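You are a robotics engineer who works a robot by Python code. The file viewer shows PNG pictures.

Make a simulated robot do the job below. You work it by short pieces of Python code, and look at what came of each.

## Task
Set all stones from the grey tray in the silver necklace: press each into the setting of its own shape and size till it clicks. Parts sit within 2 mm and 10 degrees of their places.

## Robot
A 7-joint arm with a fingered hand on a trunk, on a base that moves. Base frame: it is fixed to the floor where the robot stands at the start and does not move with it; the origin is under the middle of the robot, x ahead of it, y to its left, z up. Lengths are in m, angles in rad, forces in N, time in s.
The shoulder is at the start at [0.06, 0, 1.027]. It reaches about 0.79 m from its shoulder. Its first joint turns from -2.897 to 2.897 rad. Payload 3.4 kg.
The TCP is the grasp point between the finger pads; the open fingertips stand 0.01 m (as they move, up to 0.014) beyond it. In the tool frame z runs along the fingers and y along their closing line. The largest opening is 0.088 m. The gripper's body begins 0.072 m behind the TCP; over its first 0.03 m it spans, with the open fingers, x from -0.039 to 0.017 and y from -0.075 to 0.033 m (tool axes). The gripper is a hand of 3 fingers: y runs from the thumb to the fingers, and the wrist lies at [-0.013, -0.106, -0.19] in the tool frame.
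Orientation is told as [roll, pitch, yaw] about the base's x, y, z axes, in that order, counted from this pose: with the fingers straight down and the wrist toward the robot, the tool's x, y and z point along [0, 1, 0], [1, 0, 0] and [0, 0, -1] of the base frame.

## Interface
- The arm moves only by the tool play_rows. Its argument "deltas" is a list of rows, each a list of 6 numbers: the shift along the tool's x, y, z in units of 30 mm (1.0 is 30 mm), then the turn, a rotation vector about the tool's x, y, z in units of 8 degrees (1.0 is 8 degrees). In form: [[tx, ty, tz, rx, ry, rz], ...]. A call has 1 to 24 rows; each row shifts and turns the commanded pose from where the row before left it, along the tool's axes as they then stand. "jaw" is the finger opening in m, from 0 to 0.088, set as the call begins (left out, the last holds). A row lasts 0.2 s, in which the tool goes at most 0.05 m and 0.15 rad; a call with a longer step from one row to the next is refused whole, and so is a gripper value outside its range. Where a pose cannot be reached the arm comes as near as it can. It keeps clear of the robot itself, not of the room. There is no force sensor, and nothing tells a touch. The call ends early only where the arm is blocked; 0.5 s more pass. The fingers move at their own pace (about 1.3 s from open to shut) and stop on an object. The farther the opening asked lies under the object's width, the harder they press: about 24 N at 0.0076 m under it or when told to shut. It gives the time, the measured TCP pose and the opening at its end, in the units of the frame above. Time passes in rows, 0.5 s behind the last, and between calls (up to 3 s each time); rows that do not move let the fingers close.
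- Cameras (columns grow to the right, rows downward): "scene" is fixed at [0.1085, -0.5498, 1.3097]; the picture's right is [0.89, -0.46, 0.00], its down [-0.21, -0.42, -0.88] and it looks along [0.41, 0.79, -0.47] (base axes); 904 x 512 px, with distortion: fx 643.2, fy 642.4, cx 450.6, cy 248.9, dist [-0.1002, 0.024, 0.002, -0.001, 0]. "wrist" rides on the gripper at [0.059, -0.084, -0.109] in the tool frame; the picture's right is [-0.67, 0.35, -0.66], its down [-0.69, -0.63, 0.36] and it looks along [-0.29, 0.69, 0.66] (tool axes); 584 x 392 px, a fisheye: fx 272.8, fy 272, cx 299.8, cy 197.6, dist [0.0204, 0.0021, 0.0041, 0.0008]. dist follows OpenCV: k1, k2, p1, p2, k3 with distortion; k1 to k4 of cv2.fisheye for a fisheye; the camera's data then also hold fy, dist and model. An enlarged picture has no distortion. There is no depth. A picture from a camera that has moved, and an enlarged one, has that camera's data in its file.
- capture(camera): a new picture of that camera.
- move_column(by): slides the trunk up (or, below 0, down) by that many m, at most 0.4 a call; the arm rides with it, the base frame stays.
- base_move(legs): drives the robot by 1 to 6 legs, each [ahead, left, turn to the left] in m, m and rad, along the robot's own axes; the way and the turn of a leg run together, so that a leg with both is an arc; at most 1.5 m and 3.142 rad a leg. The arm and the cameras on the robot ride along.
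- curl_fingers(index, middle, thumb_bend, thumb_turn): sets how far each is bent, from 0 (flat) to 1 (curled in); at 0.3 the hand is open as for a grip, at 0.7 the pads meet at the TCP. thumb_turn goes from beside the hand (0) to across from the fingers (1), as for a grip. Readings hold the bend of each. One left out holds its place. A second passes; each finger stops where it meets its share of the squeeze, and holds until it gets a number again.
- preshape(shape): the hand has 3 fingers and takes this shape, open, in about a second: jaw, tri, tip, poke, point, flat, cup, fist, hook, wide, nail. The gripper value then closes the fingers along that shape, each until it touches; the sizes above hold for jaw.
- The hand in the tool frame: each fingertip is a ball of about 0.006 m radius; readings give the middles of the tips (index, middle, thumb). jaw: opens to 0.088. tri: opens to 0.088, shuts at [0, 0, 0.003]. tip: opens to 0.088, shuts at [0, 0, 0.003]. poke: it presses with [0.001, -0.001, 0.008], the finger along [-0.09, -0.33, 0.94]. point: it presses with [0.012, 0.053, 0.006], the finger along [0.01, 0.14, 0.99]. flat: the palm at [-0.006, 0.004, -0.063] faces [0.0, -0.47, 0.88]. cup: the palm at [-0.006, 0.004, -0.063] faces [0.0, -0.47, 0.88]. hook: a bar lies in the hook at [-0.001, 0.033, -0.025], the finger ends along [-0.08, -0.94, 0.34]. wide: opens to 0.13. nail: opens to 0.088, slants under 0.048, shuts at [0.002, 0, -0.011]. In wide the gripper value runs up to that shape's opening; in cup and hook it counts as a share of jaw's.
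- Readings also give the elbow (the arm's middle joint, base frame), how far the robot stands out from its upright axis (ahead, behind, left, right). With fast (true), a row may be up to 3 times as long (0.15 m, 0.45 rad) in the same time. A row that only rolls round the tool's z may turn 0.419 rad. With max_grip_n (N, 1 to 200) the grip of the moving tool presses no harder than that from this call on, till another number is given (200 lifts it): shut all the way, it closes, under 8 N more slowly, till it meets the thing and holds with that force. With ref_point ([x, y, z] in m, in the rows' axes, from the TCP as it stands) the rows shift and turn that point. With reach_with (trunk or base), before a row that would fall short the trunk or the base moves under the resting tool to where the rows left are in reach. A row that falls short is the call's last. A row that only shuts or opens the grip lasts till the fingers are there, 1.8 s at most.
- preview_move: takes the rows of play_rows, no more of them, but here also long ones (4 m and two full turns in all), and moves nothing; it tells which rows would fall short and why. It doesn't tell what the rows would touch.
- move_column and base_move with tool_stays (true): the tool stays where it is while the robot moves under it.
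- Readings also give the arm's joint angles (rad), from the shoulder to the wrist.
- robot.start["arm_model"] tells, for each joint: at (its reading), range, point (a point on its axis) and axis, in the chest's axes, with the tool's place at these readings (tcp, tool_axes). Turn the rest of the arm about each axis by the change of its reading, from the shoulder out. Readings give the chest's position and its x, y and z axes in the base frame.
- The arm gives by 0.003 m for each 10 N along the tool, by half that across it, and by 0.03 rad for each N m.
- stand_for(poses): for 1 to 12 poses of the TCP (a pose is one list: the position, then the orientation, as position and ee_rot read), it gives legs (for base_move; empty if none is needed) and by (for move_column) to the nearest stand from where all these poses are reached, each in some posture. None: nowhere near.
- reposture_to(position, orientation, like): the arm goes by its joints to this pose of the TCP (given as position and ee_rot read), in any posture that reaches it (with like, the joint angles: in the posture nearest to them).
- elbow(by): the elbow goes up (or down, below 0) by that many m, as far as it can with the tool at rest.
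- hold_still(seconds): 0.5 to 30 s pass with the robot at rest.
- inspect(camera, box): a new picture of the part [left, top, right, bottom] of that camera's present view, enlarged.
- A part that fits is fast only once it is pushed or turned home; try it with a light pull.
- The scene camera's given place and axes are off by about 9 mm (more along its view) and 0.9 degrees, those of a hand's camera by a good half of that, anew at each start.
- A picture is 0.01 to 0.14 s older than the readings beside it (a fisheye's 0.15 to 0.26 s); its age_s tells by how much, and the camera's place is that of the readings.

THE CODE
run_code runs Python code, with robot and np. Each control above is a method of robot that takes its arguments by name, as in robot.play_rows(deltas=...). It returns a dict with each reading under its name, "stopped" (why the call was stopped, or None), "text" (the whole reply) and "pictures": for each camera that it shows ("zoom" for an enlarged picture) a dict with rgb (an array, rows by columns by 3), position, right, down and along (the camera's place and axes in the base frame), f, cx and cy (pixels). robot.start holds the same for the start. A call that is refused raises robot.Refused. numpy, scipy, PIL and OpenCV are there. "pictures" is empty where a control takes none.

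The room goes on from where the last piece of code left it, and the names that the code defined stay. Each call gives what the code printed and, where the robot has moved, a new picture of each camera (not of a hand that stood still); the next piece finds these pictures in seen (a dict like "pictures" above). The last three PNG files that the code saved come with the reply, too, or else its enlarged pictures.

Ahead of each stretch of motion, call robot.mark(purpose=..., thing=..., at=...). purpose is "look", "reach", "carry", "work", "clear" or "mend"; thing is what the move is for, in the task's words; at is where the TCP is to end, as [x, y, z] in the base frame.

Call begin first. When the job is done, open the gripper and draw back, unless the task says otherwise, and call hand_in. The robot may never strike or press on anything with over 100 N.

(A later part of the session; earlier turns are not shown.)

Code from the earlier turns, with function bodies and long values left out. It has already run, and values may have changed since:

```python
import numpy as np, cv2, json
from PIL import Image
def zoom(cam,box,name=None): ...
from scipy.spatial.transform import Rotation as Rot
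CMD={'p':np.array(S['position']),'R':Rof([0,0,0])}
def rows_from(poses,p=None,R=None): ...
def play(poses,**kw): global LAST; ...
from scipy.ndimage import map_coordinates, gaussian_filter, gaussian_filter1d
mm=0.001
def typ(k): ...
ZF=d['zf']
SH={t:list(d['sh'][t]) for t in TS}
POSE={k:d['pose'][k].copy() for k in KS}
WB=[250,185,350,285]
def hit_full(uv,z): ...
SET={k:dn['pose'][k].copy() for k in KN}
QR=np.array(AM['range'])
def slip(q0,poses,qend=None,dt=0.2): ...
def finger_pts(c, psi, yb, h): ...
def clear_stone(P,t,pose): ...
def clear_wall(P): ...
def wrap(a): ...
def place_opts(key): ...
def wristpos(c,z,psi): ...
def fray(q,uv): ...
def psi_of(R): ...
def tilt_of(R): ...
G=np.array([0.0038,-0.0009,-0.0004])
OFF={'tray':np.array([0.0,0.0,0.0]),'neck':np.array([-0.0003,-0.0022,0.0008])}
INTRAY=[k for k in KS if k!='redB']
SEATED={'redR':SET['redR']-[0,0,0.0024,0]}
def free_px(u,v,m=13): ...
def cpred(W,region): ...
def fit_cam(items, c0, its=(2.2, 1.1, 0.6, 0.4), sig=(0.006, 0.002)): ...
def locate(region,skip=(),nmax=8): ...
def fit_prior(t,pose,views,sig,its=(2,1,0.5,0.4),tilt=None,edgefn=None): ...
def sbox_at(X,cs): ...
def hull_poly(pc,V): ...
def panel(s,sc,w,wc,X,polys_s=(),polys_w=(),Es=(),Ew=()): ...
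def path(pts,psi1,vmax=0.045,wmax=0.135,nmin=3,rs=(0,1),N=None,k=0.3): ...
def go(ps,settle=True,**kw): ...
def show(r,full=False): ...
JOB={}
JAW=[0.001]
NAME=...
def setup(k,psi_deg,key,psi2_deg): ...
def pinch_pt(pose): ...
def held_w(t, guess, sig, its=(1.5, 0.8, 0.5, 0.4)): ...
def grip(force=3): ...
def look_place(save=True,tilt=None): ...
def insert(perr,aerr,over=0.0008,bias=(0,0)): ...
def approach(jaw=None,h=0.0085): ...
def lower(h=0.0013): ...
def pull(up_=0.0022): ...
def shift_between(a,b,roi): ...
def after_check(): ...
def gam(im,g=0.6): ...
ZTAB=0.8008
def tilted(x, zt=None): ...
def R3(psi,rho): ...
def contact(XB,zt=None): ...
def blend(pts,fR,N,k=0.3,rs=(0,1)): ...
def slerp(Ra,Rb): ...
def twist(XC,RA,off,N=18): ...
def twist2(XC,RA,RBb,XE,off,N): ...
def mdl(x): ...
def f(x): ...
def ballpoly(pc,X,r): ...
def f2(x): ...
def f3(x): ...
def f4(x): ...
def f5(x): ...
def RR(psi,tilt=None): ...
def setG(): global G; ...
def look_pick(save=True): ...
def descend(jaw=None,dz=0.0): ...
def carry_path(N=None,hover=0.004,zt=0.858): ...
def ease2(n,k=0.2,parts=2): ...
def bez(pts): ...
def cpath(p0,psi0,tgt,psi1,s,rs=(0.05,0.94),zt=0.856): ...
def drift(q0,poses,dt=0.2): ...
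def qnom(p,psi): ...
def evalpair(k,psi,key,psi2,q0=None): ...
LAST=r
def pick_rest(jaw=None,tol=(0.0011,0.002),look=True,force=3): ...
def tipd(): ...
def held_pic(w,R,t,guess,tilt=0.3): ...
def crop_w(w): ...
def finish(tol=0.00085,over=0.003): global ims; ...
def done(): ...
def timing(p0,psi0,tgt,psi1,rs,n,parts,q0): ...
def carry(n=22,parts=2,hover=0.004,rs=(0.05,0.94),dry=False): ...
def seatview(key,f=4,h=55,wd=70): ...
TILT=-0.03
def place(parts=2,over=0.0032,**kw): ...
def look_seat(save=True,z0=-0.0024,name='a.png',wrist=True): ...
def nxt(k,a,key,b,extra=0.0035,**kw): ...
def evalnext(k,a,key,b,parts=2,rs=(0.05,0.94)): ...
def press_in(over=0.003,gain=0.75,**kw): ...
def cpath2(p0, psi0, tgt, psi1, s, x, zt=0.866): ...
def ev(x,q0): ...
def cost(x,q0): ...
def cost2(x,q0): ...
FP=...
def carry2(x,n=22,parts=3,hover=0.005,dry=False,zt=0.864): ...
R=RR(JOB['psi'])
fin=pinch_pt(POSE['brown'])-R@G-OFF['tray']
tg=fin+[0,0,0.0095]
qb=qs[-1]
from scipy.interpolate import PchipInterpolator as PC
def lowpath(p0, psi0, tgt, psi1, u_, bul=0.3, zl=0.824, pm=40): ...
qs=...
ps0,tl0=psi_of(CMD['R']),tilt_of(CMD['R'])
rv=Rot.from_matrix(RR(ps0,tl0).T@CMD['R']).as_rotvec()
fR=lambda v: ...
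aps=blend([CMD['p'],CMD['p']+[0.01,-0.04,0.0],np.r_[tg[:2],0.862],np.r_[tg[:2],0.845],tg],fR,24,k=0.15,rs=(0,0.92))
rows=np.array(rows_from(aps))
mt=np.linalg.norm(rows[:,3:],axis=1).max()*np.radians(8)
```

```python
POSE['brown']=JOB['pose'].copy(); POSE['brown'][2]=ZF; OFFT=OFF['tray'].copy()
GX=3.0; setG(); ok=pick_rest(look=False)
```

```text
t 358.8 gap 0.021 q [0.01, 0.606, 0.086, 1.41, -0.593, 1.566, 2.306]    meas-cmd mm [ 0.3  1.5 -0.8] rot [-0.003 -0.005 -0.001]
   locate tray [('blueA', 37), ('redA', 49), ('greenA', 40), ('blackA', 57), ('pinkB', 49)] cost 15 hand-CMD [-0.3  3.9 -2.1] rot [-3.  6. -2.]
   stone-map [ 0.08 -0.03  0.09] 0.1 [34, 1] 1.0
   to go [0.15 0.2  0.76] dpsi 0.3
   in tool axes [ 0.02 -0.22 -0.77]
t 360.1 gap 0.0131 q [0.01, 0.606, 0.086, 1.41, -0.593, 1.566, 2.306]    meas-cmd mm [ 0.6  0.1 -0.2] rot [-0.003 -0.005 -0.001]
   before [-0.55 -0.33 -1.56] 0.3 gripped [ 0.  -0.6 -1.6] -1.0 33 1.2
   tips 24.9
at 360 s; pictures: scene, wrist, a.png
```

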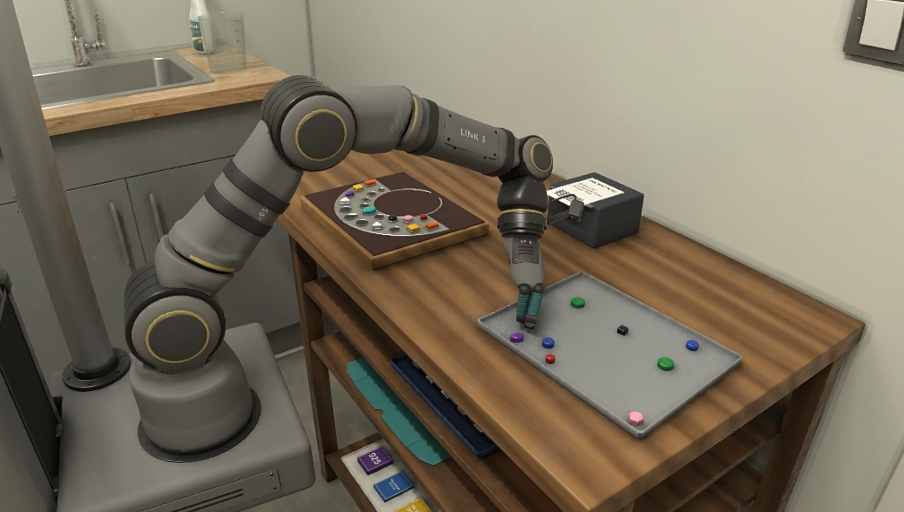

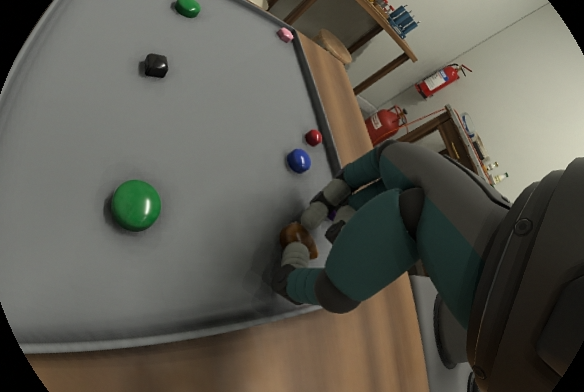

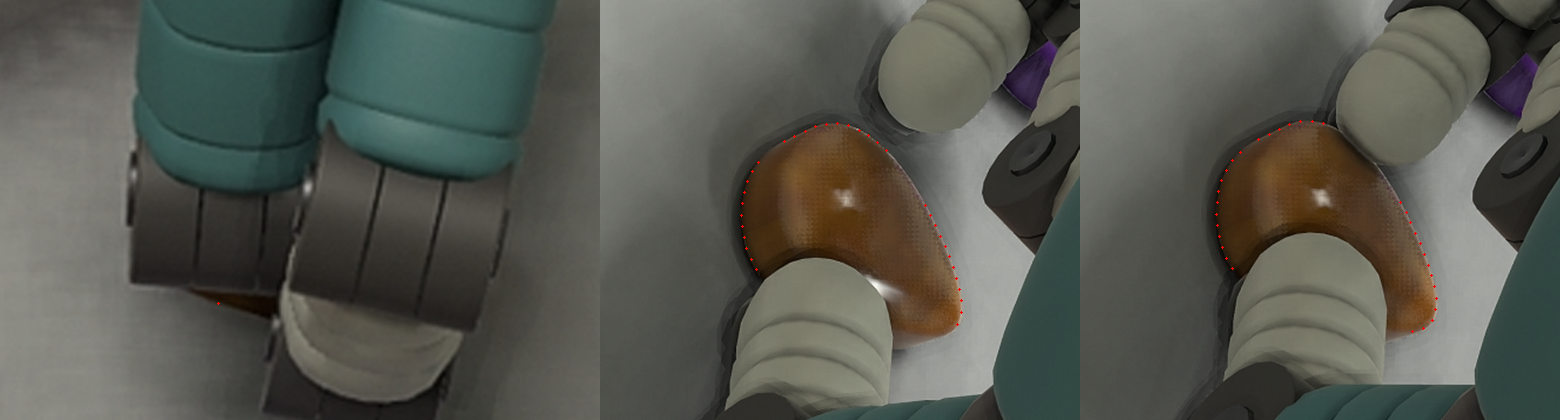

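```python
p0=CMD['p'].copy(); R=CMD['R']; w0=zoom('wrist',WB); R_ref=R; hb=JOB['held']
robot.mark(purpose='carry',thing=NAME['brown'],at=(SET['brown'][:3]-[0,0,0.0024]).tolist())
go([(p0+[0,0,z_],R) for z_ in (0.001,0.0028,0.0042)])
w1=zoom('wrist',WB); print(tipd()); print(held_pic(w0,R,'brown',hb),held_pic(w1,R,'brown',hb))
Image.fromarray(gam(np.hstack([crop_w(w0),crop_w(w1)]),0.7)).save('a.png')
```

```text
t 361.7 gap 0.0122 q [0.01, 0.6, 0.084, 1.405, -0.592, 1.573, 2.3]    meas-cmd mm [-0.4  0.5 -1.2] rot [-0.003 -0.005 -0.001]
24.9
(array([-0.01, -0.66, -1.65]), array([ 0.01, -0.01, -0.  ])) (array([ 0.09, -0.65, -1.65]), array([-0.02, -0.05, -0.  ]))
at 362 s; pictures: scene, wrist, a.png
```

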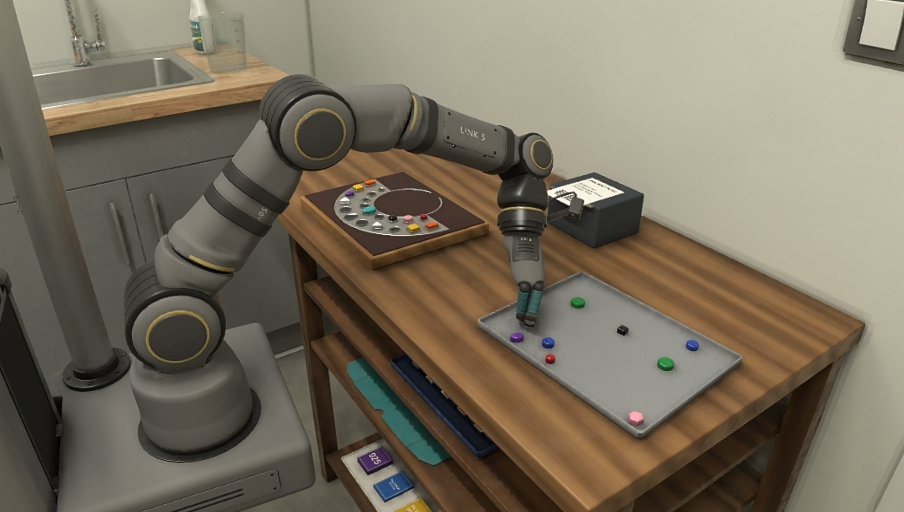

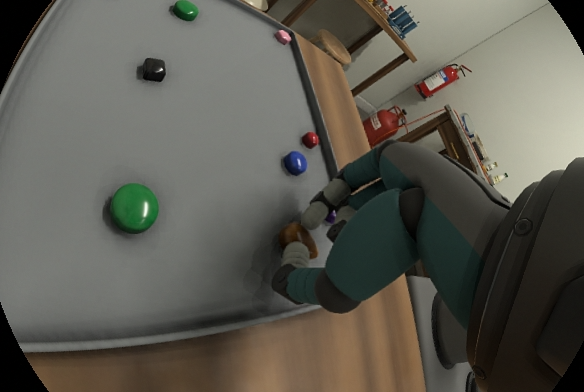

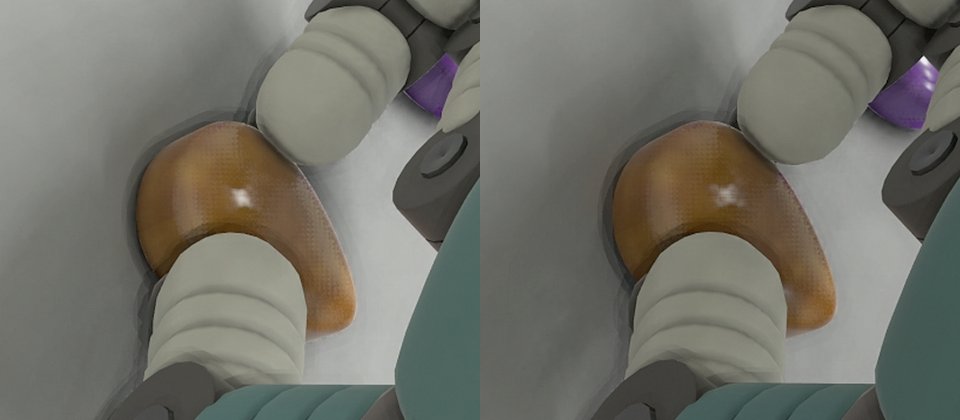

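```python
INTRAY.remove('brown'); OFF['neck']=np.array([1.3,-0.7,-0.2])*mm
psi1=JOB['psi2']-wrap(hb[1]+JOB['al']); R1=RR(psi1); tgt=SET['brown'][:3]-R1@(hb[0]*[1,1,0]+[0.0005,0,-0.0005])-OFF['neck']+[0,0,0.005]
p0,psi0,q0=CMD['p'].copy(),psi_of(CMD['R']),np.array(LAST['joint angles']); u_=np.linspace(0,1,161)
S,_,_=drift(q0,lowpath(p0,psi0,tgt,psi1,u_,0.3),dt=1/160); d=np.diff(S,axis=0); a=np.maximum(d[:,2],0)+0.25*np.abs(d[:,0]); a=gaussian_filter1d(a,6,mode='nearest'); a=np.sqrt(a+0.6*a.mean()); T=np.r_[0,np.cumsum(a)]; T/=T[-1]
uu=np.interp(ease2(92,0.13,4),T,u_); BP=lowpath(p0,psi0,tgt,psi1,uu,0.3); S,dd,qs=drift(q0,[(CMD['p'],CMD['R'])]+BP)
print(round(dd,3),S[23::23].round(3).tolist(),uu[22::23].round(2),[(p.round(3),round(np.degrees(psi_of(Q)))) for p,Q in BP[22::23]])
assert robot.preview_move(deltas=rows_from(BP[3::4]))['text'].startswith('every row')
bp=[w1]
def stretch(i):
    r=play(BP[23*i:23*i+23]); w=zoom('wrist',WB); bp.append(w); assert not r['stopped'] and tipd()>21
    h,tl=held_pic(w,R_ref,'brown',hb); print('   ',tipd(),h,tl); Image.fromarray(gam(np.hstack([crop_w(w)[:,40:440] for w in bp][-4:]),0.7)).save('b.png')
    return h[2]<0.0 and abs(tl[1])<0.25 and h[0]<1.6
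for i in range(3):
    if not stretch(i): print('halt after',i); break
```

```text
0.038 [[0.012, 0.006, 0.005], [0.013, -0.006, 0.019], [0.017, -0.013, 0.03], [-0.001, -0.003, 0.037]] [0.28 0.49 0.75 1.  ] [(array([0.514, 0.089, 0.825]), -63), (array([0.508, 0.147, 0.829]), -6), (array([0.481, 0.245, 0.85 ]), 58), (array([0.396, 0.412, 0.834]), 99)]
t 366.7 gap 0.0111 q [0.086, 0.197, 0.199, 1.881, -0.651, 0.97, 1.557]    meas-cmd mm [-1.   0.3 -1.1] rot [0.002  0.0067 0.0002]
    24.8 [ 1.09 -0.95 -1.47] [ 0.05 -0.07 -0.  ]
t 371.8 gap 0.0118 q [0.258, 0.141, 0.332, 1.908, -0.155, 0.738, 0.258]    meas-cmd mm [-0.9 -0.   0.5] rot [0.001  0.004  0.0004]
    24.6 [ 1.34 -1.14 -1.4 ] [ 0.   -0.08 -0.  ]
t 376.9 gap 0.0115 q [0.415, 0.124, 0.583, 1.909, 0.449, 0.824, -1.117]    meas-cmd mm [-0.5  0.  -0.7] rot [ 0.003  -0.0013  0.0013]
    25.0 [ 1.13 -1.08 -1.36] [-0.01 -0.1  -0.  ]
at 377 s; pictures: scene, wrist, b.png
```

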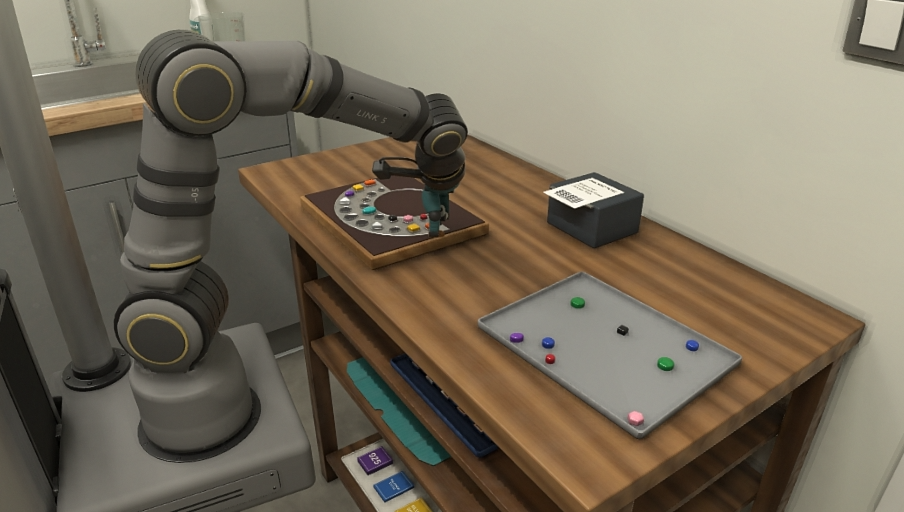

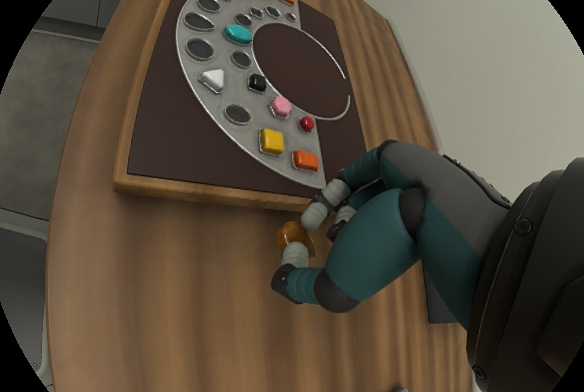

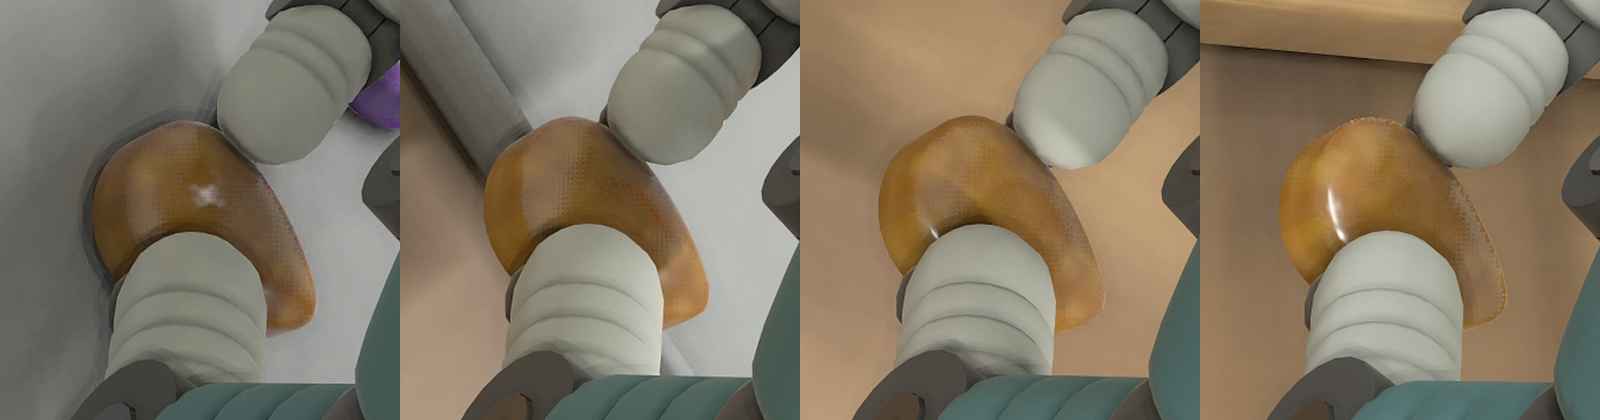

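```python
stretch(3); robot.hold_still(seconds=0.5)
JOB['held']=(np.array([0.8,-0.8,-0.9])*mm,hb[1]); look_place(True,tilt=0.3)
```

```text
t 381.8 gap 0.0119 q [0.253, 0.318, 0.867, 1.866, 0.508, 0.841, -1.463]    meas-cmd mm [-1.1  0.1  0.2] rot [ 0.001   0.001  -0.0053]
    25.7 [ 1.67 -1.05 -1.68] [ 0.05 -0.05 -0.  ]
   locate neck [('blackR', 32)] cost 1 hand-CMD [ 0.8 -0.  -0.3] rot [1. 1. 0.]
   stone-setting [-1.24  0.83  5.24] ang -1.7 tilt [-0.023 -0.077] held [ 1.18 -0.34 -0.88] was [ 0.8 -0.8 -0.9] [42, 29] 4.6
at 382 s; pictures: scene, wrist, b.png, a.png
```

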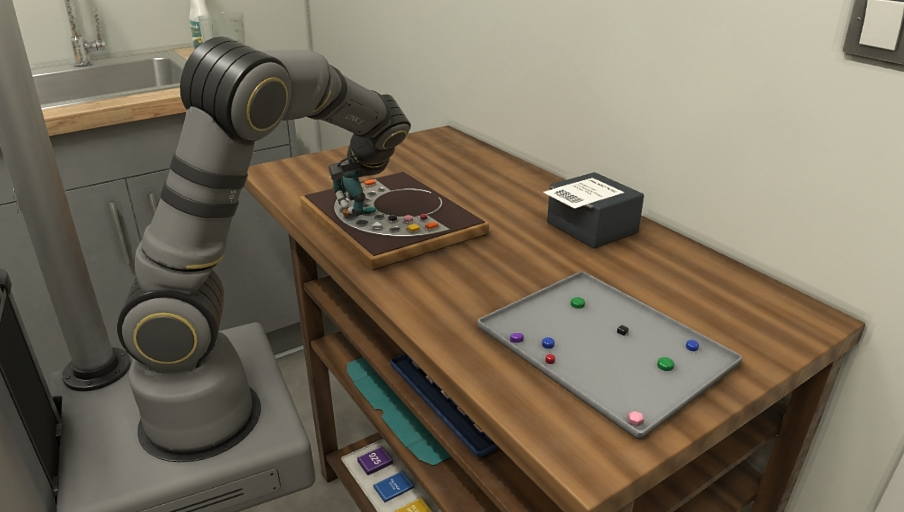

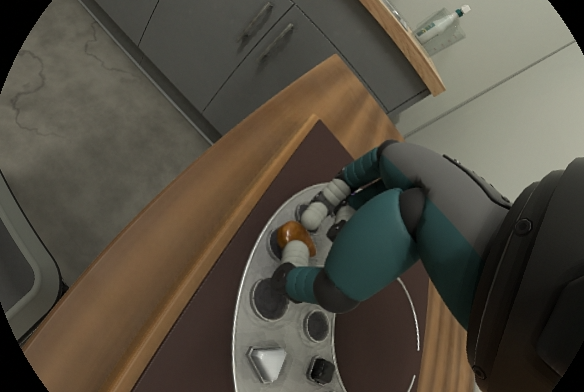

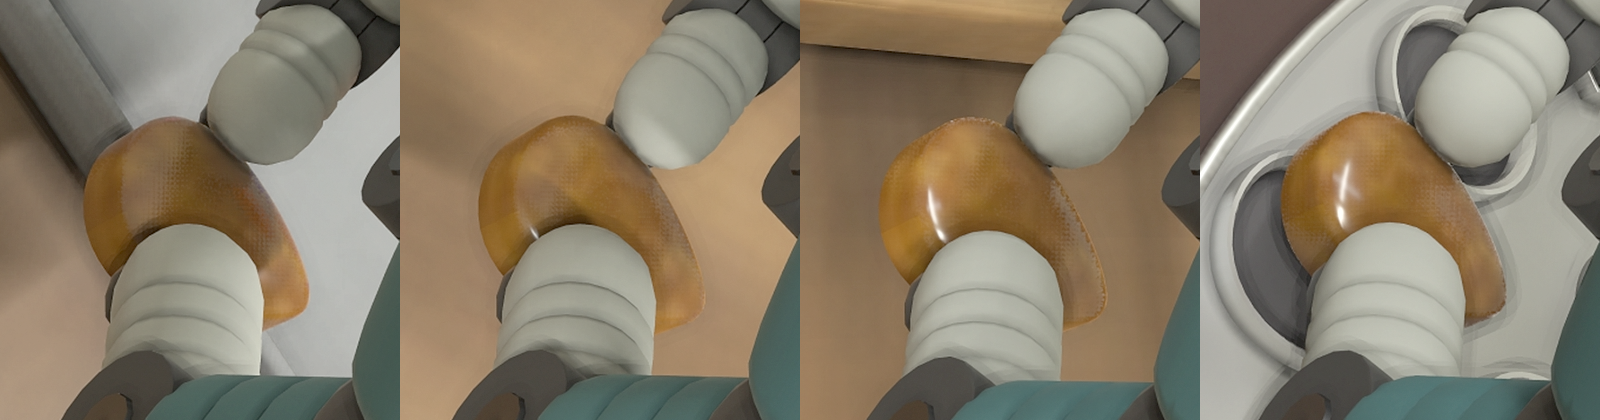

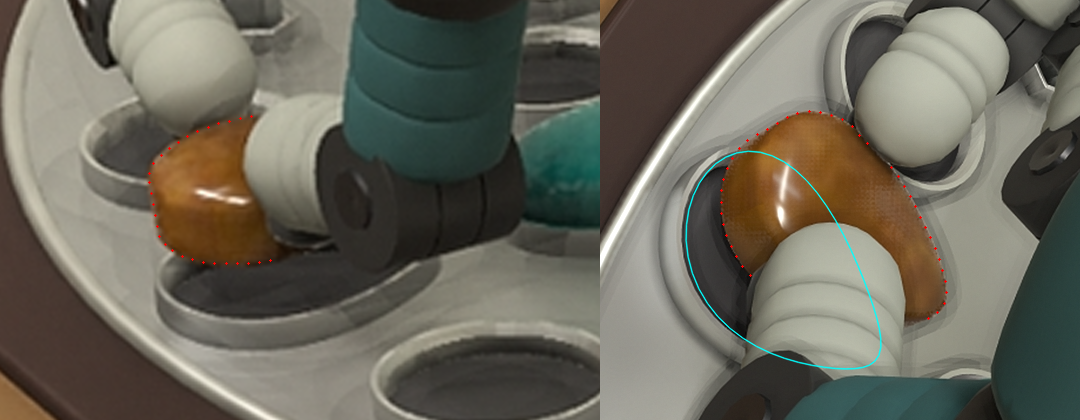

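```python
lower(0.0017); print(finish(tol=0.0009,over=0.003))
```

```text
t 383.5 gap 0.0119 q [0.244, 0.347, 0.862, 1.85, 0.485, 0.853, -1.484]    meas-cmd mm [-1.2  0.3 -1.5] rot [0.001  0.002  0.0007]
   locate neck [('blackR', 32)] cost 1 hand-CMD [ 0.6  0.5 -0.4] rot [ 1.  0. -0.]
   stone-setting [-0.15  0.83  1.41] ang 1.3 tilt [-0.021 -0.071] held [ 1.13 -0.08 -0.6 ] was [ 1.18 -0.34 -0.88] [40, 31] 4.4
t 385.4 gap 0.0129 q [0.248, 0.349, 0.86, 1.866, 0.497, 0.829, -1.478]    meas-cmd mm [-1.2  0.6  2.1] rot [ 0.007  -0.002  -0.0006]
   locate neck [('blackR', 32)] cost 1 hand-CMD [1.4 0.8 0.9] rot [ 1. -1. -1.]
   seat [-0.09 -0.61 -2.4 ] ang 1.5 tilt [ 0.087 -0.026] [16, 27] 3.7 z only [(np.float64(-2.38), 17), (np.float64(-2.9), 25)] hand over rim [ 1.9  0.7 -4.8]
t 387.2 gap 0.0067 q [0.253, 0.339, 0.864, 1.864, 0.501, 0.841, -1.475]    meas-cmd mm [-1.   1.  -1.1] rot [ 0.006  -0.001  -0.0016]
   locate neck [('blackR', 32)] cost 1 hand-CMD [ 0.2  0.5 -0.9] rot [ 0.  1. -0.]
   seat [-0.04 -0.14 -2.61] ang 0.6 tilt [-0.006 -0.008] [11, 14] 1.1 z only [(np.float64(-2.72), 12), (np.float64(-2.7), 15)] hand over rim [ 0.7  0.5 -1.1]
   tips 25.7 -> 19.2
True
at 387 s; pictures: scene, wrist, a.png
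```

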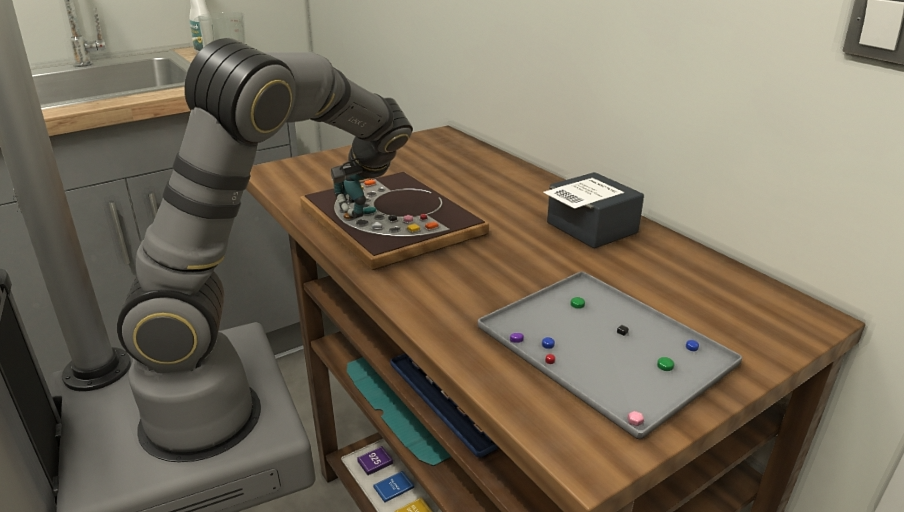

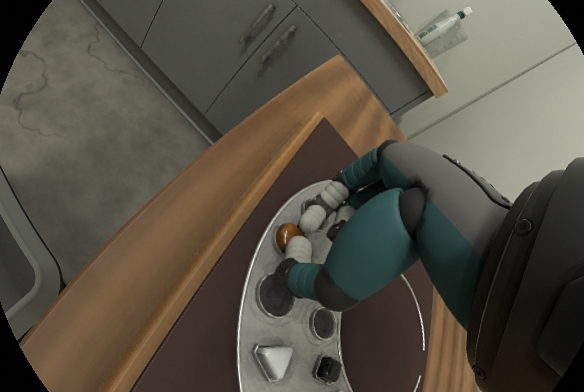

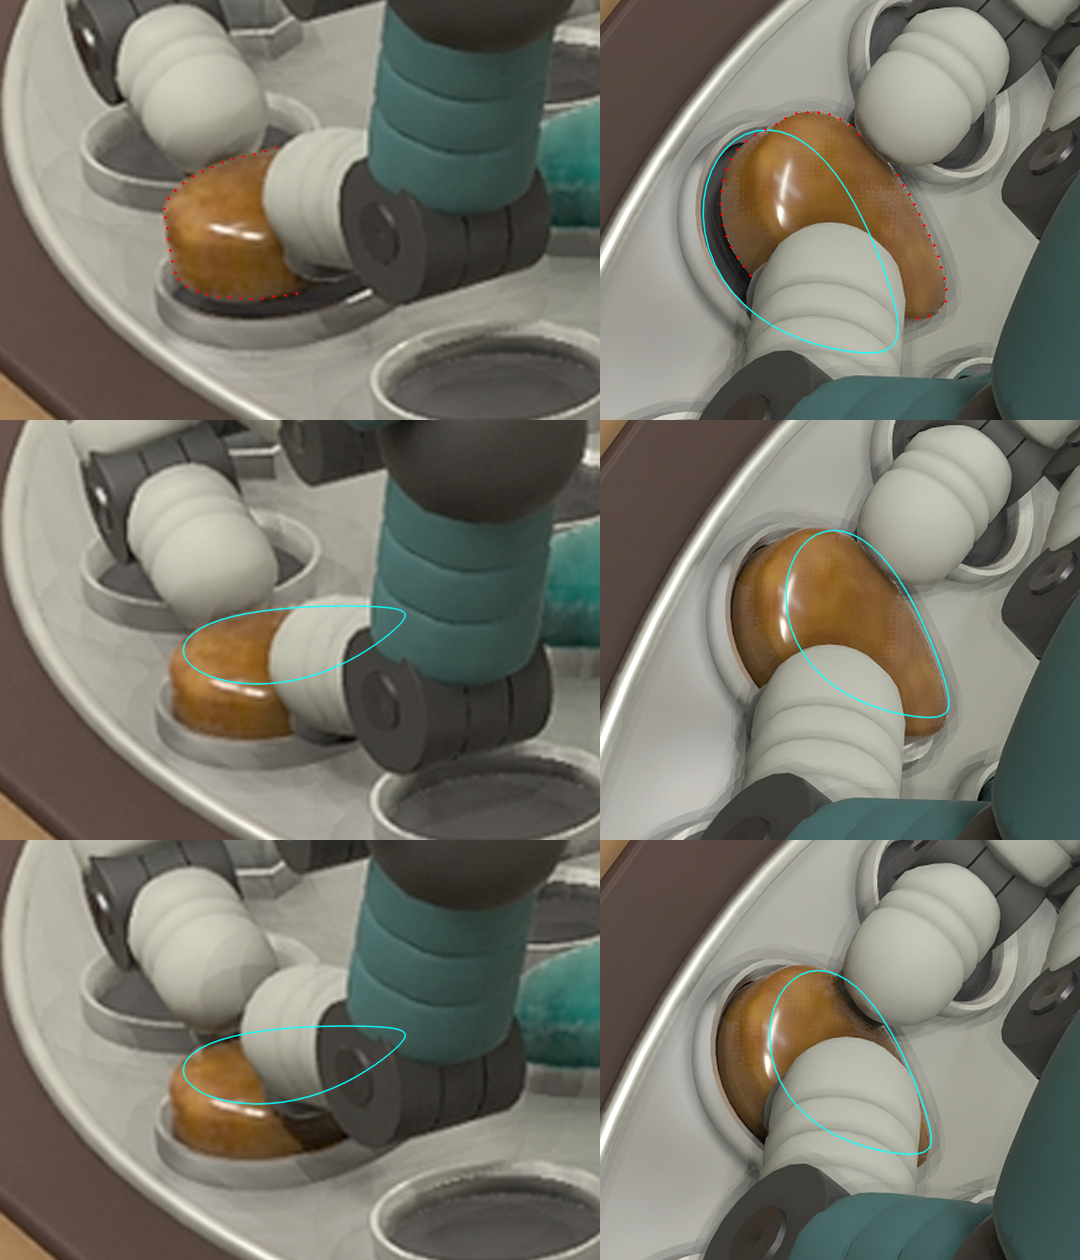

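```python
done()
def clr_pick(k,psi,w,dx=0.0,dz=0.0,op=0.0075):
    c=POSE[k][:2]+dx*np.array([-np.sin(psi),np.cos(psi)]); P=np.vstack([finger_pts(c,psi,w/2+op,ZF+0.0100+dz),finger_pts(c,psi,w/2+0.0035,ZF+0.0110+dz)])
    return round(clear_wall(P)*1000,1),round(min([clear_stone(P,typ(j),POSE[j]) for j in INTRAY if j!=k]+[0.099])*1000,1)
print('purpleA',[(d,clr_pick('purpleA',np.radians(d),0.0129,0.001)) for d in (71,75,79,-109)])
for k in ('greenA','greenB','blueA','blueB','redA'):
    w=2*SH[typ(k)][0]*mm; print(k,[(d,min(clr_pick(k,np.radians(d),w,0.001))) for d in range(-110,101,15)])
for key in ('greenR','greenL','blueR','blueL','redL'):
    print(key,[(round(np.degrees(o['psi'])),round(min([v for j,v in o['cl'].items() if j in SEATED]+[0.02])*1000,1),[j for j,v in o['cl'].items() if j not in SEATED and v<0.0005]) for o in sorted(place_opts(key),key=lambda o:o['psi']) if o['psi']>-0.8])
for key in ('blackL','pinkL','purpleR'):
    print(key,[(round(np.degrees(o['psi'])),round(min([v for j,v in o['cl'].items() if j in SEATED]+[0.02])*1000,1),[j for j,v in o['cl'].items() if j not in SEATED and v<0.0005]) for o in place_opts(key)])
```

```text
purpleA [(71, (np.float64(-0.8), np.float64(21.8))), (75, (np.float64(-0.3), np.float64(20.2))), (79, (np.float64(0.4), np.float64(18.7))), (-109, (np.float64(1.2), np.float64(23.1)))]
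greenA [(-110, np.float64(12.8)), (-95, np.float64(9.9)), (-80, np.float64(8.9)), (-65, np.float64(9.2)), (-50, np.float64(11.0)), (-35, np.float64(15.1)), (-20, np.float64(21.2)), (-5, np.float64(28.8)), (10, np.float64(28.4)), (25, np.float64(29.5)), (40, np.float64(29.0)), (55, np.float64(22.8)), (70, np.float64(18.2)), (85, np.float64(15.3)), (100, np.float64(14.3))]
greenB [(-110, np.float64(22.6)), (-95, np.float64(19.7)), (-80, np.float64(18.7)), (-65, np.float64(19.7)), (-50, np.float64(22.7)), (-35, np.float64(27.4)), (-20, np.float64(23.4)), (-5, np.float64(18.1)), (10, np.float64(16.0)), (25, np.float64(17.8)), (40, np.float64(22.9)), (55, np.float64(22.2)), (70, np.float64(17.2)), (85, np.float64(14.2)), (100, np.float64(13.2))]
blueA [(-110, np.float64(1.3)), (-95, np.float64(5.6)), (-80, np.float64(9.1)), (-65, np.float64(2.5)), (-50, np.float64(0.4)), (-35, np.float64(0.4)), (-20, np.float64(2.4)), (-5, np.float64(3.2)), (10, np.float64(2.3)), (25, np.float64(2.6)), (40, np.float64(1.5)), (55, np.float64(-0.5)), (70, np.float64(-0.5)), (85, np.float64(1.7)), (100, np.float64(7.3))]
blueB [(-110, np.float64(0.6)), (-95, np.float64(4.7)), (-80, np.float64(12.1)), (-65, np.float64(11.1)), (-50, np.float64(5.1)), (-35, np.float64(1.3)), (-20, np.float64(-0.1)), (-5, np.float64(-0.8)), (10, np.float64(-0.9)), (25, np.float64(-0.8)), (40, np.float64(-0.0)), (55, np.float64(1.4)), (70, np.float64(5.2)), (85, np.float64(11.3)), (100, np.float64(15.5))]
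redA [(-110, np.float64(-0.6)), (-95, np.float64(0.9)), (-80, np.float64(5.5)), (-65, np.float64(3.8)), (-50, np.float64(0.4)), (-35, np.float64(-0.9)), (-20, np.float64(-1.7)), (-5, np.float64(-2.0)), (10, np.float64(-2.3)), (25, np.float64(-2.2)), (40, np.float64(-2.0)), (55, np.float64(-1.5)), (70, np.float64(-0.3)), (85, np.float64(1.4)), (100, np.float64(7.1))]
greenR [(-40, np.float64(0.8), []), (-30, np.float64(2.6), []), (-20, np.float64(5.5), []), (-10, np.float64(8.4), []), (0, np.float64(11.1), []), (10, np.float64(13.5), []), (20, np.float64(12.3), []), (30, np.float64(8.1), []), (40, np.float64(4.9), []), (50, np.float64(3.1), []), (60, np.float64(2.7), []), (70, np.float64(3.8), []), (80, np.float64(2.0), []), (90, np.float64(0.7), []), (100, np.float64(0.1), []), (110, np.float64(-0.2), [])]
greenL [(-40, np.float64(2.7), []), (-30, np.float64(3.8), []), (-20, np.float64(6.3), []), (-10, np.float64(10.1), []), (0, np.float64(14.6), []), (10, np.float64(12.1), []), (20, np.float64(9.9), []), (30, np.float64(6.8), []), (40, np.float64(4.0), []), (50, np.float64(1.4), []), (60, np.float64(0.6), []), (70, np.float64(-0.4), []), (80, np.float64(-0.8), []), (90, np.float64(-0.8), []), (100, np.float64(-0.5), []), (110, np.float64(0.1), [])]
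blueR [(-40, np.float64(0.0), []), (-30, np.float64(1.1), []), (-20, np.float64(3.2), []), (-10, np.float64(5.6), []), (0, np.float64(8.8), ['greenR']), (10, np.float64(12.3), ['greenR']), (20, np.float64(13.0), ['greenR']), (30, np.float64(8.4), []), (40, np.float64(4.2), []), (50, np.float64(1.6), []), (60, np.float64(0.6), []), (70, np.float64(1.0), []), (80, np.float64(0.3), []), (90, np.float64(-0.5), []), (100, np.float64(-0.9), []), (110, np.float64(-0.9), [])]
blueL [(-40, np.float64(1.2), []), (-30, np.float64(2.4), []), (-20, np.float64(6.1), []), (-10, np.float64(10.5), ['greenL']), (0, np.float64(14.3), ['greenL']), (10, np.float64(11.0), ['greenL']), (20, np.float64(7.2), []), (30, np.float64(4.6), []), (40, np.float64(3.4), []), (50, np.float64(2.3), ['blackL']), (60, np.float64(-0.0), ['blackL']), (70, np.float64(-0.9), ['blackL']), (80, np.float64(-1.1), ['blackL']), (90, np.float64(-1.3), []), (100, np.float64(-1.0), []), (110, np.float64(-0.8), [])]
redL [(-40, np.float64(2.3), []), (-30, np.float64(1.6), []), (-20, np.float64(1.8), []), (-10, np.float64(2.9), []), (0, np.float64(6.3), ['pinkL']), (10, np.float64(10.8), ['pinkL']), (20, np.float64(15.2), ['pinkL']), (30, np.float64(18.6), ['pinkL']), (40, np.float64(16.1), ['pinkL']), (50, np.float64(13.6), ['pinkL']), (60, np.float64(10.8), []), (70, np.float64(7.0), []), (80, np.float64(4.0), []), (90, np.float64(2.5), []), (100, np.float64(2.4), []), (110, np.float64(2.7), [])]
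blackL [(7, np.float64(1.4), []), (97, np.float64(6.3), []), (-83, np.float64(2.2), [])]
pinkL [(37, np.float64(15.9), ['blackL', 'redL']), (97, np.float64(1.8), []), (-83, np.float64(0.4), []), (-23, np.float64(0.8), [])]
purpleR [(97, np.float64(6.5), []), (-83, np.float64(3.4), [])]
at 387 s; pictures: none, as the robot has not moved
```

```python
for a in [('purpleA',79,'purpleR',97.5),('greenA',10,'greenL',48),('greenA',30,'greenL',48),('greenB',10,'greenR',65),('greenB',30,'greenR',65),('blueA',20,'blueR',50),('blueA',0,'blueR',50),('blueA',20,'blueL',48),('blueB',65,'blueR',50),('blueB',65,'blueL',48),('blueB',-50,'blueL',20),('blueB',-50,'blueR',-10),('redA',95,'redL',100),('redA',-70,'redL',-10),('blackA',23,'blackL',97.5),('pinkB',33,'pinkL',97.5),('pinkB',-27,'pinkL',37.5),('pinkB',-27,'pinkL',97.5),('pinkB',-87,'pinkL',-22.5)]:
    try: evalnext(*a)
    except Exception as e: print(a,e)
```

```text
purpleA     79 purpleR    97.5 down 0.002 end [-0.04   0.003 -0.008] margin 0.69 q0 [ 0.9  0.5  0.5  1.6  0.4  1.3 -2. ] q1 [ 0.4  0.4  0.8  1.8  0.5  1.  -1.6]
greenA      10 greenL     48.0 down 0.007 end [ 0.004  0.067 -0.02 ] margin 0.45 q0 [ 0.5  0.4  0.3  1.7  0.4  0.4 -0.7] q1 [ 0.   0.1  0.8  2.1 -0.1  0.3  0. ]
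greenA      30 greenL     48.0 down 0.009 end [-0.009  0.075 -0.034] margin 0.46 q0 [ 0.6  0.5  0.4  1.6  0.5  0.7 -1.2] q1 [ 0.1  0.1  0.9  2.1 -0.1  0.3  0. ]
greenB      10 greenR     65.0 down 0.004 end [-0.017  0.11  -0.06 ] margin 0.43 q0 [ 0.7  0.7  0.2  1.2  0.4  0.7 -1. ] q1 [ 0.4 -0.   0.9  2.1  0.8  0.6 -1.2]
greenB      30 greenR     65.0 down 0.004 end [-0.046  0.114 -0.073] margin 0.43 q0 [ 0.8  0.9  0.3  1.   0.4  1.  -1.3] q1 [ 0.4 -0.   0.9  2.1  0.8  0.6 -1.2]
blueA       20 blueR      50.0 down 0.012 end [-0.028  0.056 -0.015] margin 0.39 q0 [ 0.9  0.3  0.4  1.9  0.7  0.6 -1.4] q1 [ 0.4  0.1  1.   2.1  0.3  0.4 -0.5]
blueA        0 blueR      50.0 down 0.011 end [-0.015  0.055 -0.007] margin 0.35 q0 [ 0.9  0.2  0.4  2.1  0.6  0.4 -0.9] q1 [ 0.4  0.1  1.   2.1  0.3  0.4 -0.5]
blueA       20 blueL      48.0 down 0.016 end [-0.034  0.062 -0.032] margin 0.38 q0 [ 0.9  0.3  0.4  1.9  0.7  0.6 -1.4] q1 [ 0.1  0.2  0.9  2.  -0.3  0.4  0.1]
blueB       65 blueR      50.0 down 12318.425 end [-10426.445   8742.267   7046.182] margin -160.02 q0 [  7.5  15.8  -3.3 -22.3   1.9  -2.1 -16.5] q1 [ 159.3 -119.7 -107.3 -152.4  113.7  -82.3   65.3]
blueB       65 blueL      48.0 down 45259.402 end [21406.051 82850.629 45259.386] margin -136.12 q0 [  7.5  15.8  -3.3 -22.3   1.9  -2.1 -16.5] q1 [  74.2   88.4  -35.2  -58.    22.6 -118.7 -107.3]
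blueB      -50 blueL      20.0 down 0.002 end [ 0.06   0.095 -0.022] margin 0.54 q0 [ 0.2  0.8 -0.2  1.  -0.3  0.7  0.8] q1 [-0.6  0.2  0.2  1.9 -0.7  0.5  1.1]
blueB      -50 blueR     -10.0 down 0.003 end [ 0.085  0.053 -0.023] margin 0.57 q0 [ 0.2  0.8 -0.2  1.  -0.3  0.7  0.8] q1 [-0.8  0.2  0.1  1.9 -0.8  0.8  1.6]
redA        95 redL      100.0 down 0.003 end [-0.104 -0.027 -0.026] margin 0.4 q0 [ 0.8  0.8  0.5  1.2  0.2  1.6 -2.1] q1 [-0.2  0.8  0.6  1.2  0.2  1.  -1.2]
redA       -70 redL      -10.0 down 0.001 end [ 0.063  0.079 -0.025] margin 0.32 q0 [ 2.1 -1.   1.6  2.   0.7  0.7  0.5] q1 [ 1.4 -1.1  1.7  1.3  0.7  1.   0.7]
blackA      23 blackL     97.5 down 0.002 end [-0.048  0.066 -0.022] margin 0.8 q0 [ 0.7  0.6  0.3  1.4  0.5  0.7 -1.2] q1 [-0.   0.6  0.8  1.5  0.3  0.9 -1.2]
pinkB       33 pinkL      97.5 down 0.003 end [-0.12   0.065 -0.059] margin 0.69 q0 [ 1.   0.7  0.3  1.2  0.5  1.1 -1.6] q1 [-0.1  0.7  0.7  1.4  0.2  0.9 -1.2]
pinkB      -27 pinkL      37.5 down 0.013 end [ 0.025  0.118 -0.051] margin 0.36 q0 [ 0.8  0.4  0.1  1.7  0.2  0.4 -0.4] q1 [-0.2  0.4  0.7  1.7 -0.8  0.5  0.7]
pinkB      -27 pinkL      97.5 down 0.007 end [-0.033  0.093 -0.046] margin 0.46 q0 [ 0.8  0.4  0.1  1.7  0.2  0.4 -0.4] q1 [-0.1  0.7  0.7  1.4  0.2  0.9 -1.2]
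pinkB      -87 pinkL     -22.5 down 0.001 end [ 0.131  0.064 -0.058] margin 0.15 q0 [ 2.7 -1.   1.8  1.5  0.6  0.8  0.7] q1 [ 1.4 -1.1  1.7  1.4  0.6  1.1  1. ]
at 387 s; pictures: none, as the robot has not moved
```

```python
GX,GZ=3.0,-0.9; TILT=-0.02; OFF['tray']=np.array([0.6,-0.3,-1.8])*mm
setup('purpleA',71,'purpleR',97.5); JOB['psi']+=np.radians(7.5)
approach(jaw=0.0168); look_pick(False); Image.fromarray(after_check()).save('b.png'); JOB['dpsi']=0.0
if np.linalg.norm(JOB['err'][:2])<0.003: pick_rest(look=False)
else: Image.fromarray(JOB['im']).save('a.png')
```

```text
purpleA -> purpleR psi [70.6 97.5] w 12.9 wall -0.5 tray nbrs []
   rows 15 max dq 0.1 margin 0.64 every row is in reach

t 391.1 gap 0.0174 q [0.892, 0.517, 0.492, 1.59, 0.433, 1.283, -1.969]    meas-cmd mm [ 0.5  0.3 -2.8] rot [-0.003   0.      0.0039]
   locate tray [('redA', 55), ('blackA', 58)] cost 4 hand-CMD [ 0.4  0.2 -3.6] rot [ 0. -3.  2.]
   stone-map [-0.12 -0.19  0.11] -0.3 [37, 29] 0.8
   to go [ 0.08 -0.69 -6.58] dpsi -7.9
   after brown z -2.35 31 0.8
t 392.6 gap 0.0174 q [0.892, 0.527, 0.489, 1.595, 0.429, 1.269, -1.976]    meas-cmd mm [-0.8  1.8 -1.7] rot [-0.003   0.      0.0039]
   locate tray [('redA', 53), ('blackA', 56)] cost 3 hand-CMD [ 0.8  0.7 -3.2] rot [ 1. -4.  2.]
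   stone-map [-0.14 -0.31  0.23] -0.3 [42, 37] 1.9
   to go [-0.43 -0.63 -0.3 ] dpsi -7.9
   in tool axes [ 0.29 -0.71  0.28]
t 393.8 gap 0.007 q [0.892, 0.527, 0.489, 1.595, 0.429, 1.269, -1.976]    meas-cmd mm [-0.8  1.8 -1.7] rot [-0.003   0.      0.0039]
   before [ 3.29 -1.49 -0.62] -7.9 gripped [ 2.98 -0.68 -0.63] -2.4 36 2.3
   tips 19.5
at 394 s; pictures: scene, wrist, b.png, a.png
```

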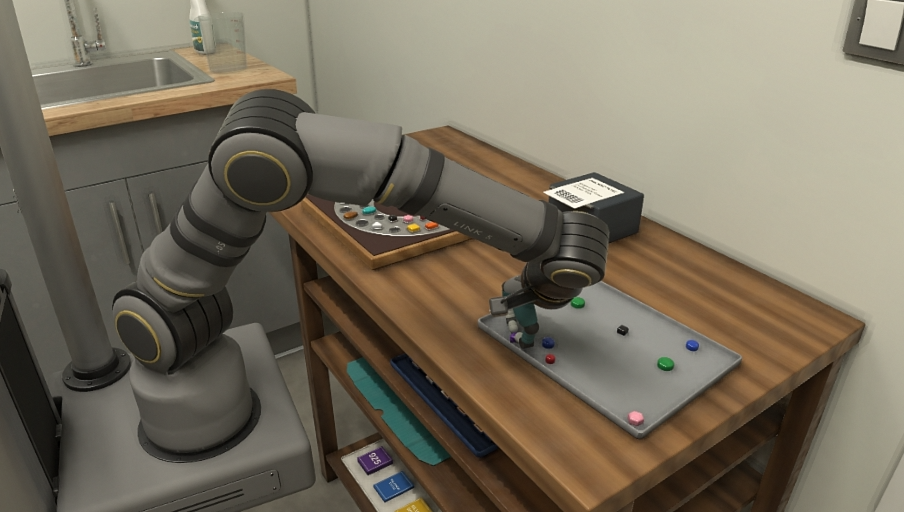

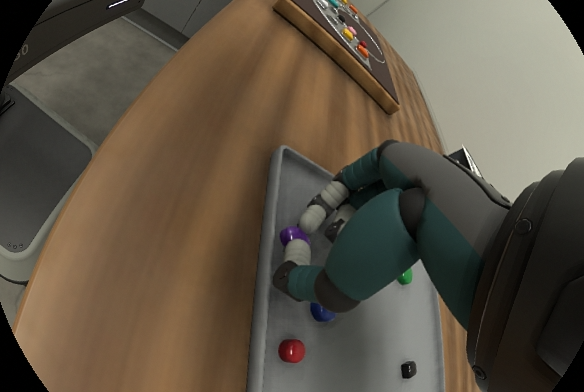

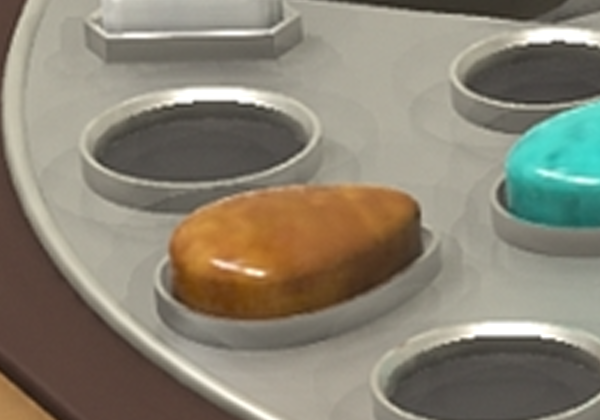

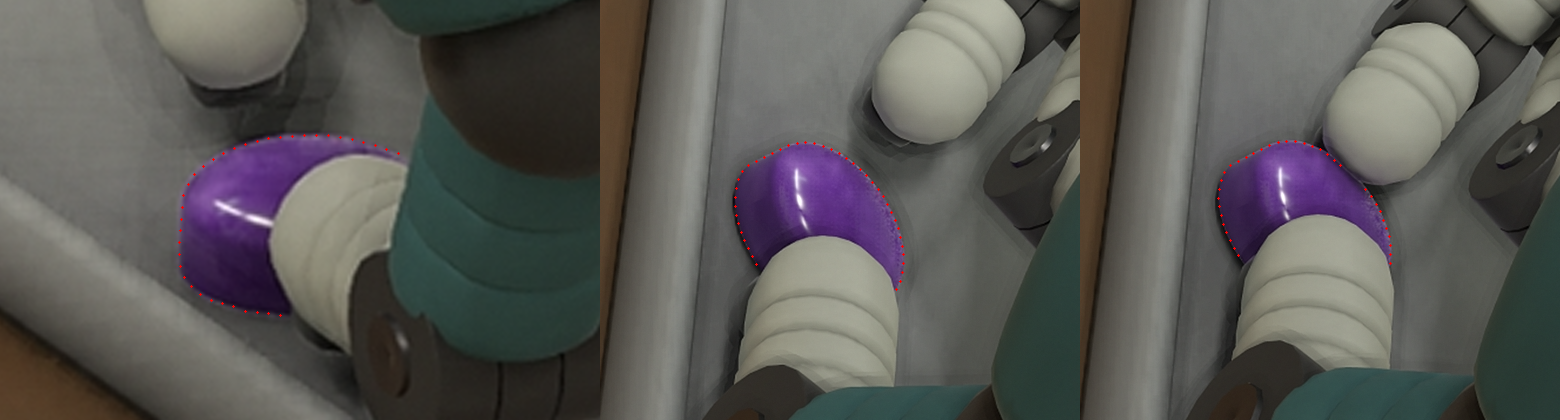

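```python
OFF['neck']=np.array([0.8,-0.4,-0.8])*mm
print(place())
```

```text
model down 0.002 end [-0.039  0.002 -0.007] dq 0.02 margin 0.71 qend [ 0.39  0.39  0.79  1.77  0.45  1.02 -1.62]
t 398.7 gap 0.007 q [0.703, 0.284, 0.66, 1.782, 0.525, 1.223, -1.831]    meas-cmd mm [ 1.6  0.2 -1. ] rot [-0.001   0.002   0.0003]
t 403.6 gap 0.007 q [0.377, 0.387, 0.773, 1.765, 0.464, 1.018, -1.632]    meas-cmd mm [-0.5  0.7 -2. ] rot [-0.002  -0.002  -0.0008]
   held [ 2.91 -0.73 -0.58] [ 0.03 -0.02 -0.  ]
   held [ 2.84 -0.75 -0.46] [ 0.03 -0.02 -0.  ]
   held [ 2.83 -0.79 -0.42] [ 0.04 -0.02 -0.  ]
   locate neck [('orangeR', 32), ('greenR', 60), ('brown', 31), ('greenL', 59), ('purpleL', 33)] cost 18 hand-CMD [ 1.4  0.6 -0.8] rot [ 4.  1. -1.]
   stone-setting [0.7  0.82 4.59] ang -0.4 tilt [-0.015 -0.025] held [ 2.87 -0.88 -0.58] was [ 2.98 -0.68 -0.63] [39, 32] 3.2
t 405.4 gap 0.007 q [0.38, 0.389, 0.773, 1.772, 0.466, 1.011, -1.641]    meas-cmd mm [ 0.6  1.4 -1. ] rot [-0.002  -0.002  -0.0008]
   locate neck [('orangeR', 32), ('greenR', 60), ('brown', 31), ('greenL', 59), ('purpleL', 34)] cost 19 hand-CMD [ 1.8  0.2 -0.6] rot [ 4.  1. -0.]
   stone-setting [ 0.43 -0.52  1.63] ang -0.7 tilt [-0.023 -0.025] held [ 2.92 -1.02 -0.68] was [ 2.87 -0.88 -0.58] [38, 32] 2.8
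t 407.3 gap 0.0074 q [0.379, 0.394, 0.773, 1.784, 0.466, 0.995, -1.648]    meas-cmd mm [-0.1 -0.1  2.5] rot [-0.004  -0.004  -0.0008]
   locate neck [('orangeR', 32), ('greenR', 60), ('brown', 31), ('greenL', 59), ('purpleL', 34)] cost 20 hand-CMD [1.2 0.1 1.9] rot [ 4.  0. -1.]
   seat [ 0.27 -0.14 -2.3 ] ang -0.1 tilt [ 0.025 -0.031] [17, 27] 2.2 z only [(np.float64(-2.49), 16), (np.float64(-2.38), 27)] hand over rim [ 2.2  1.3 -3.8]
t 408.7 gap 0.0046 q [0.38, 0.387, 0.773, 1.777, 0.468, 1.005, -1.641]    meas-cmd mm [-0.4  1.2 -0.7] rot [-0.004  -0.004  -0.0008]
   locate neck [('orangeR', 32), ('greenR', 60), ('brown', 31), ('greenL', 59), ('purpleL', 34)] cost 19 hand-CMD [ 1.   0.4 -0.1] rot [4. 2. 0.]
   seat [ 0.33  0.04 -2.49] ang 0.7 tilt [ 0.009 -0.014] [11, 11] 1.1 z only [(np.float64(-2.75), 11), (np.float64(-3.59), 14)] hand over rim [ 1.9  1.6 -0.2]
   tips 19.5 -> 15.2
False
at 409 s; pictures: scene, wrist, b.png, a.png
```

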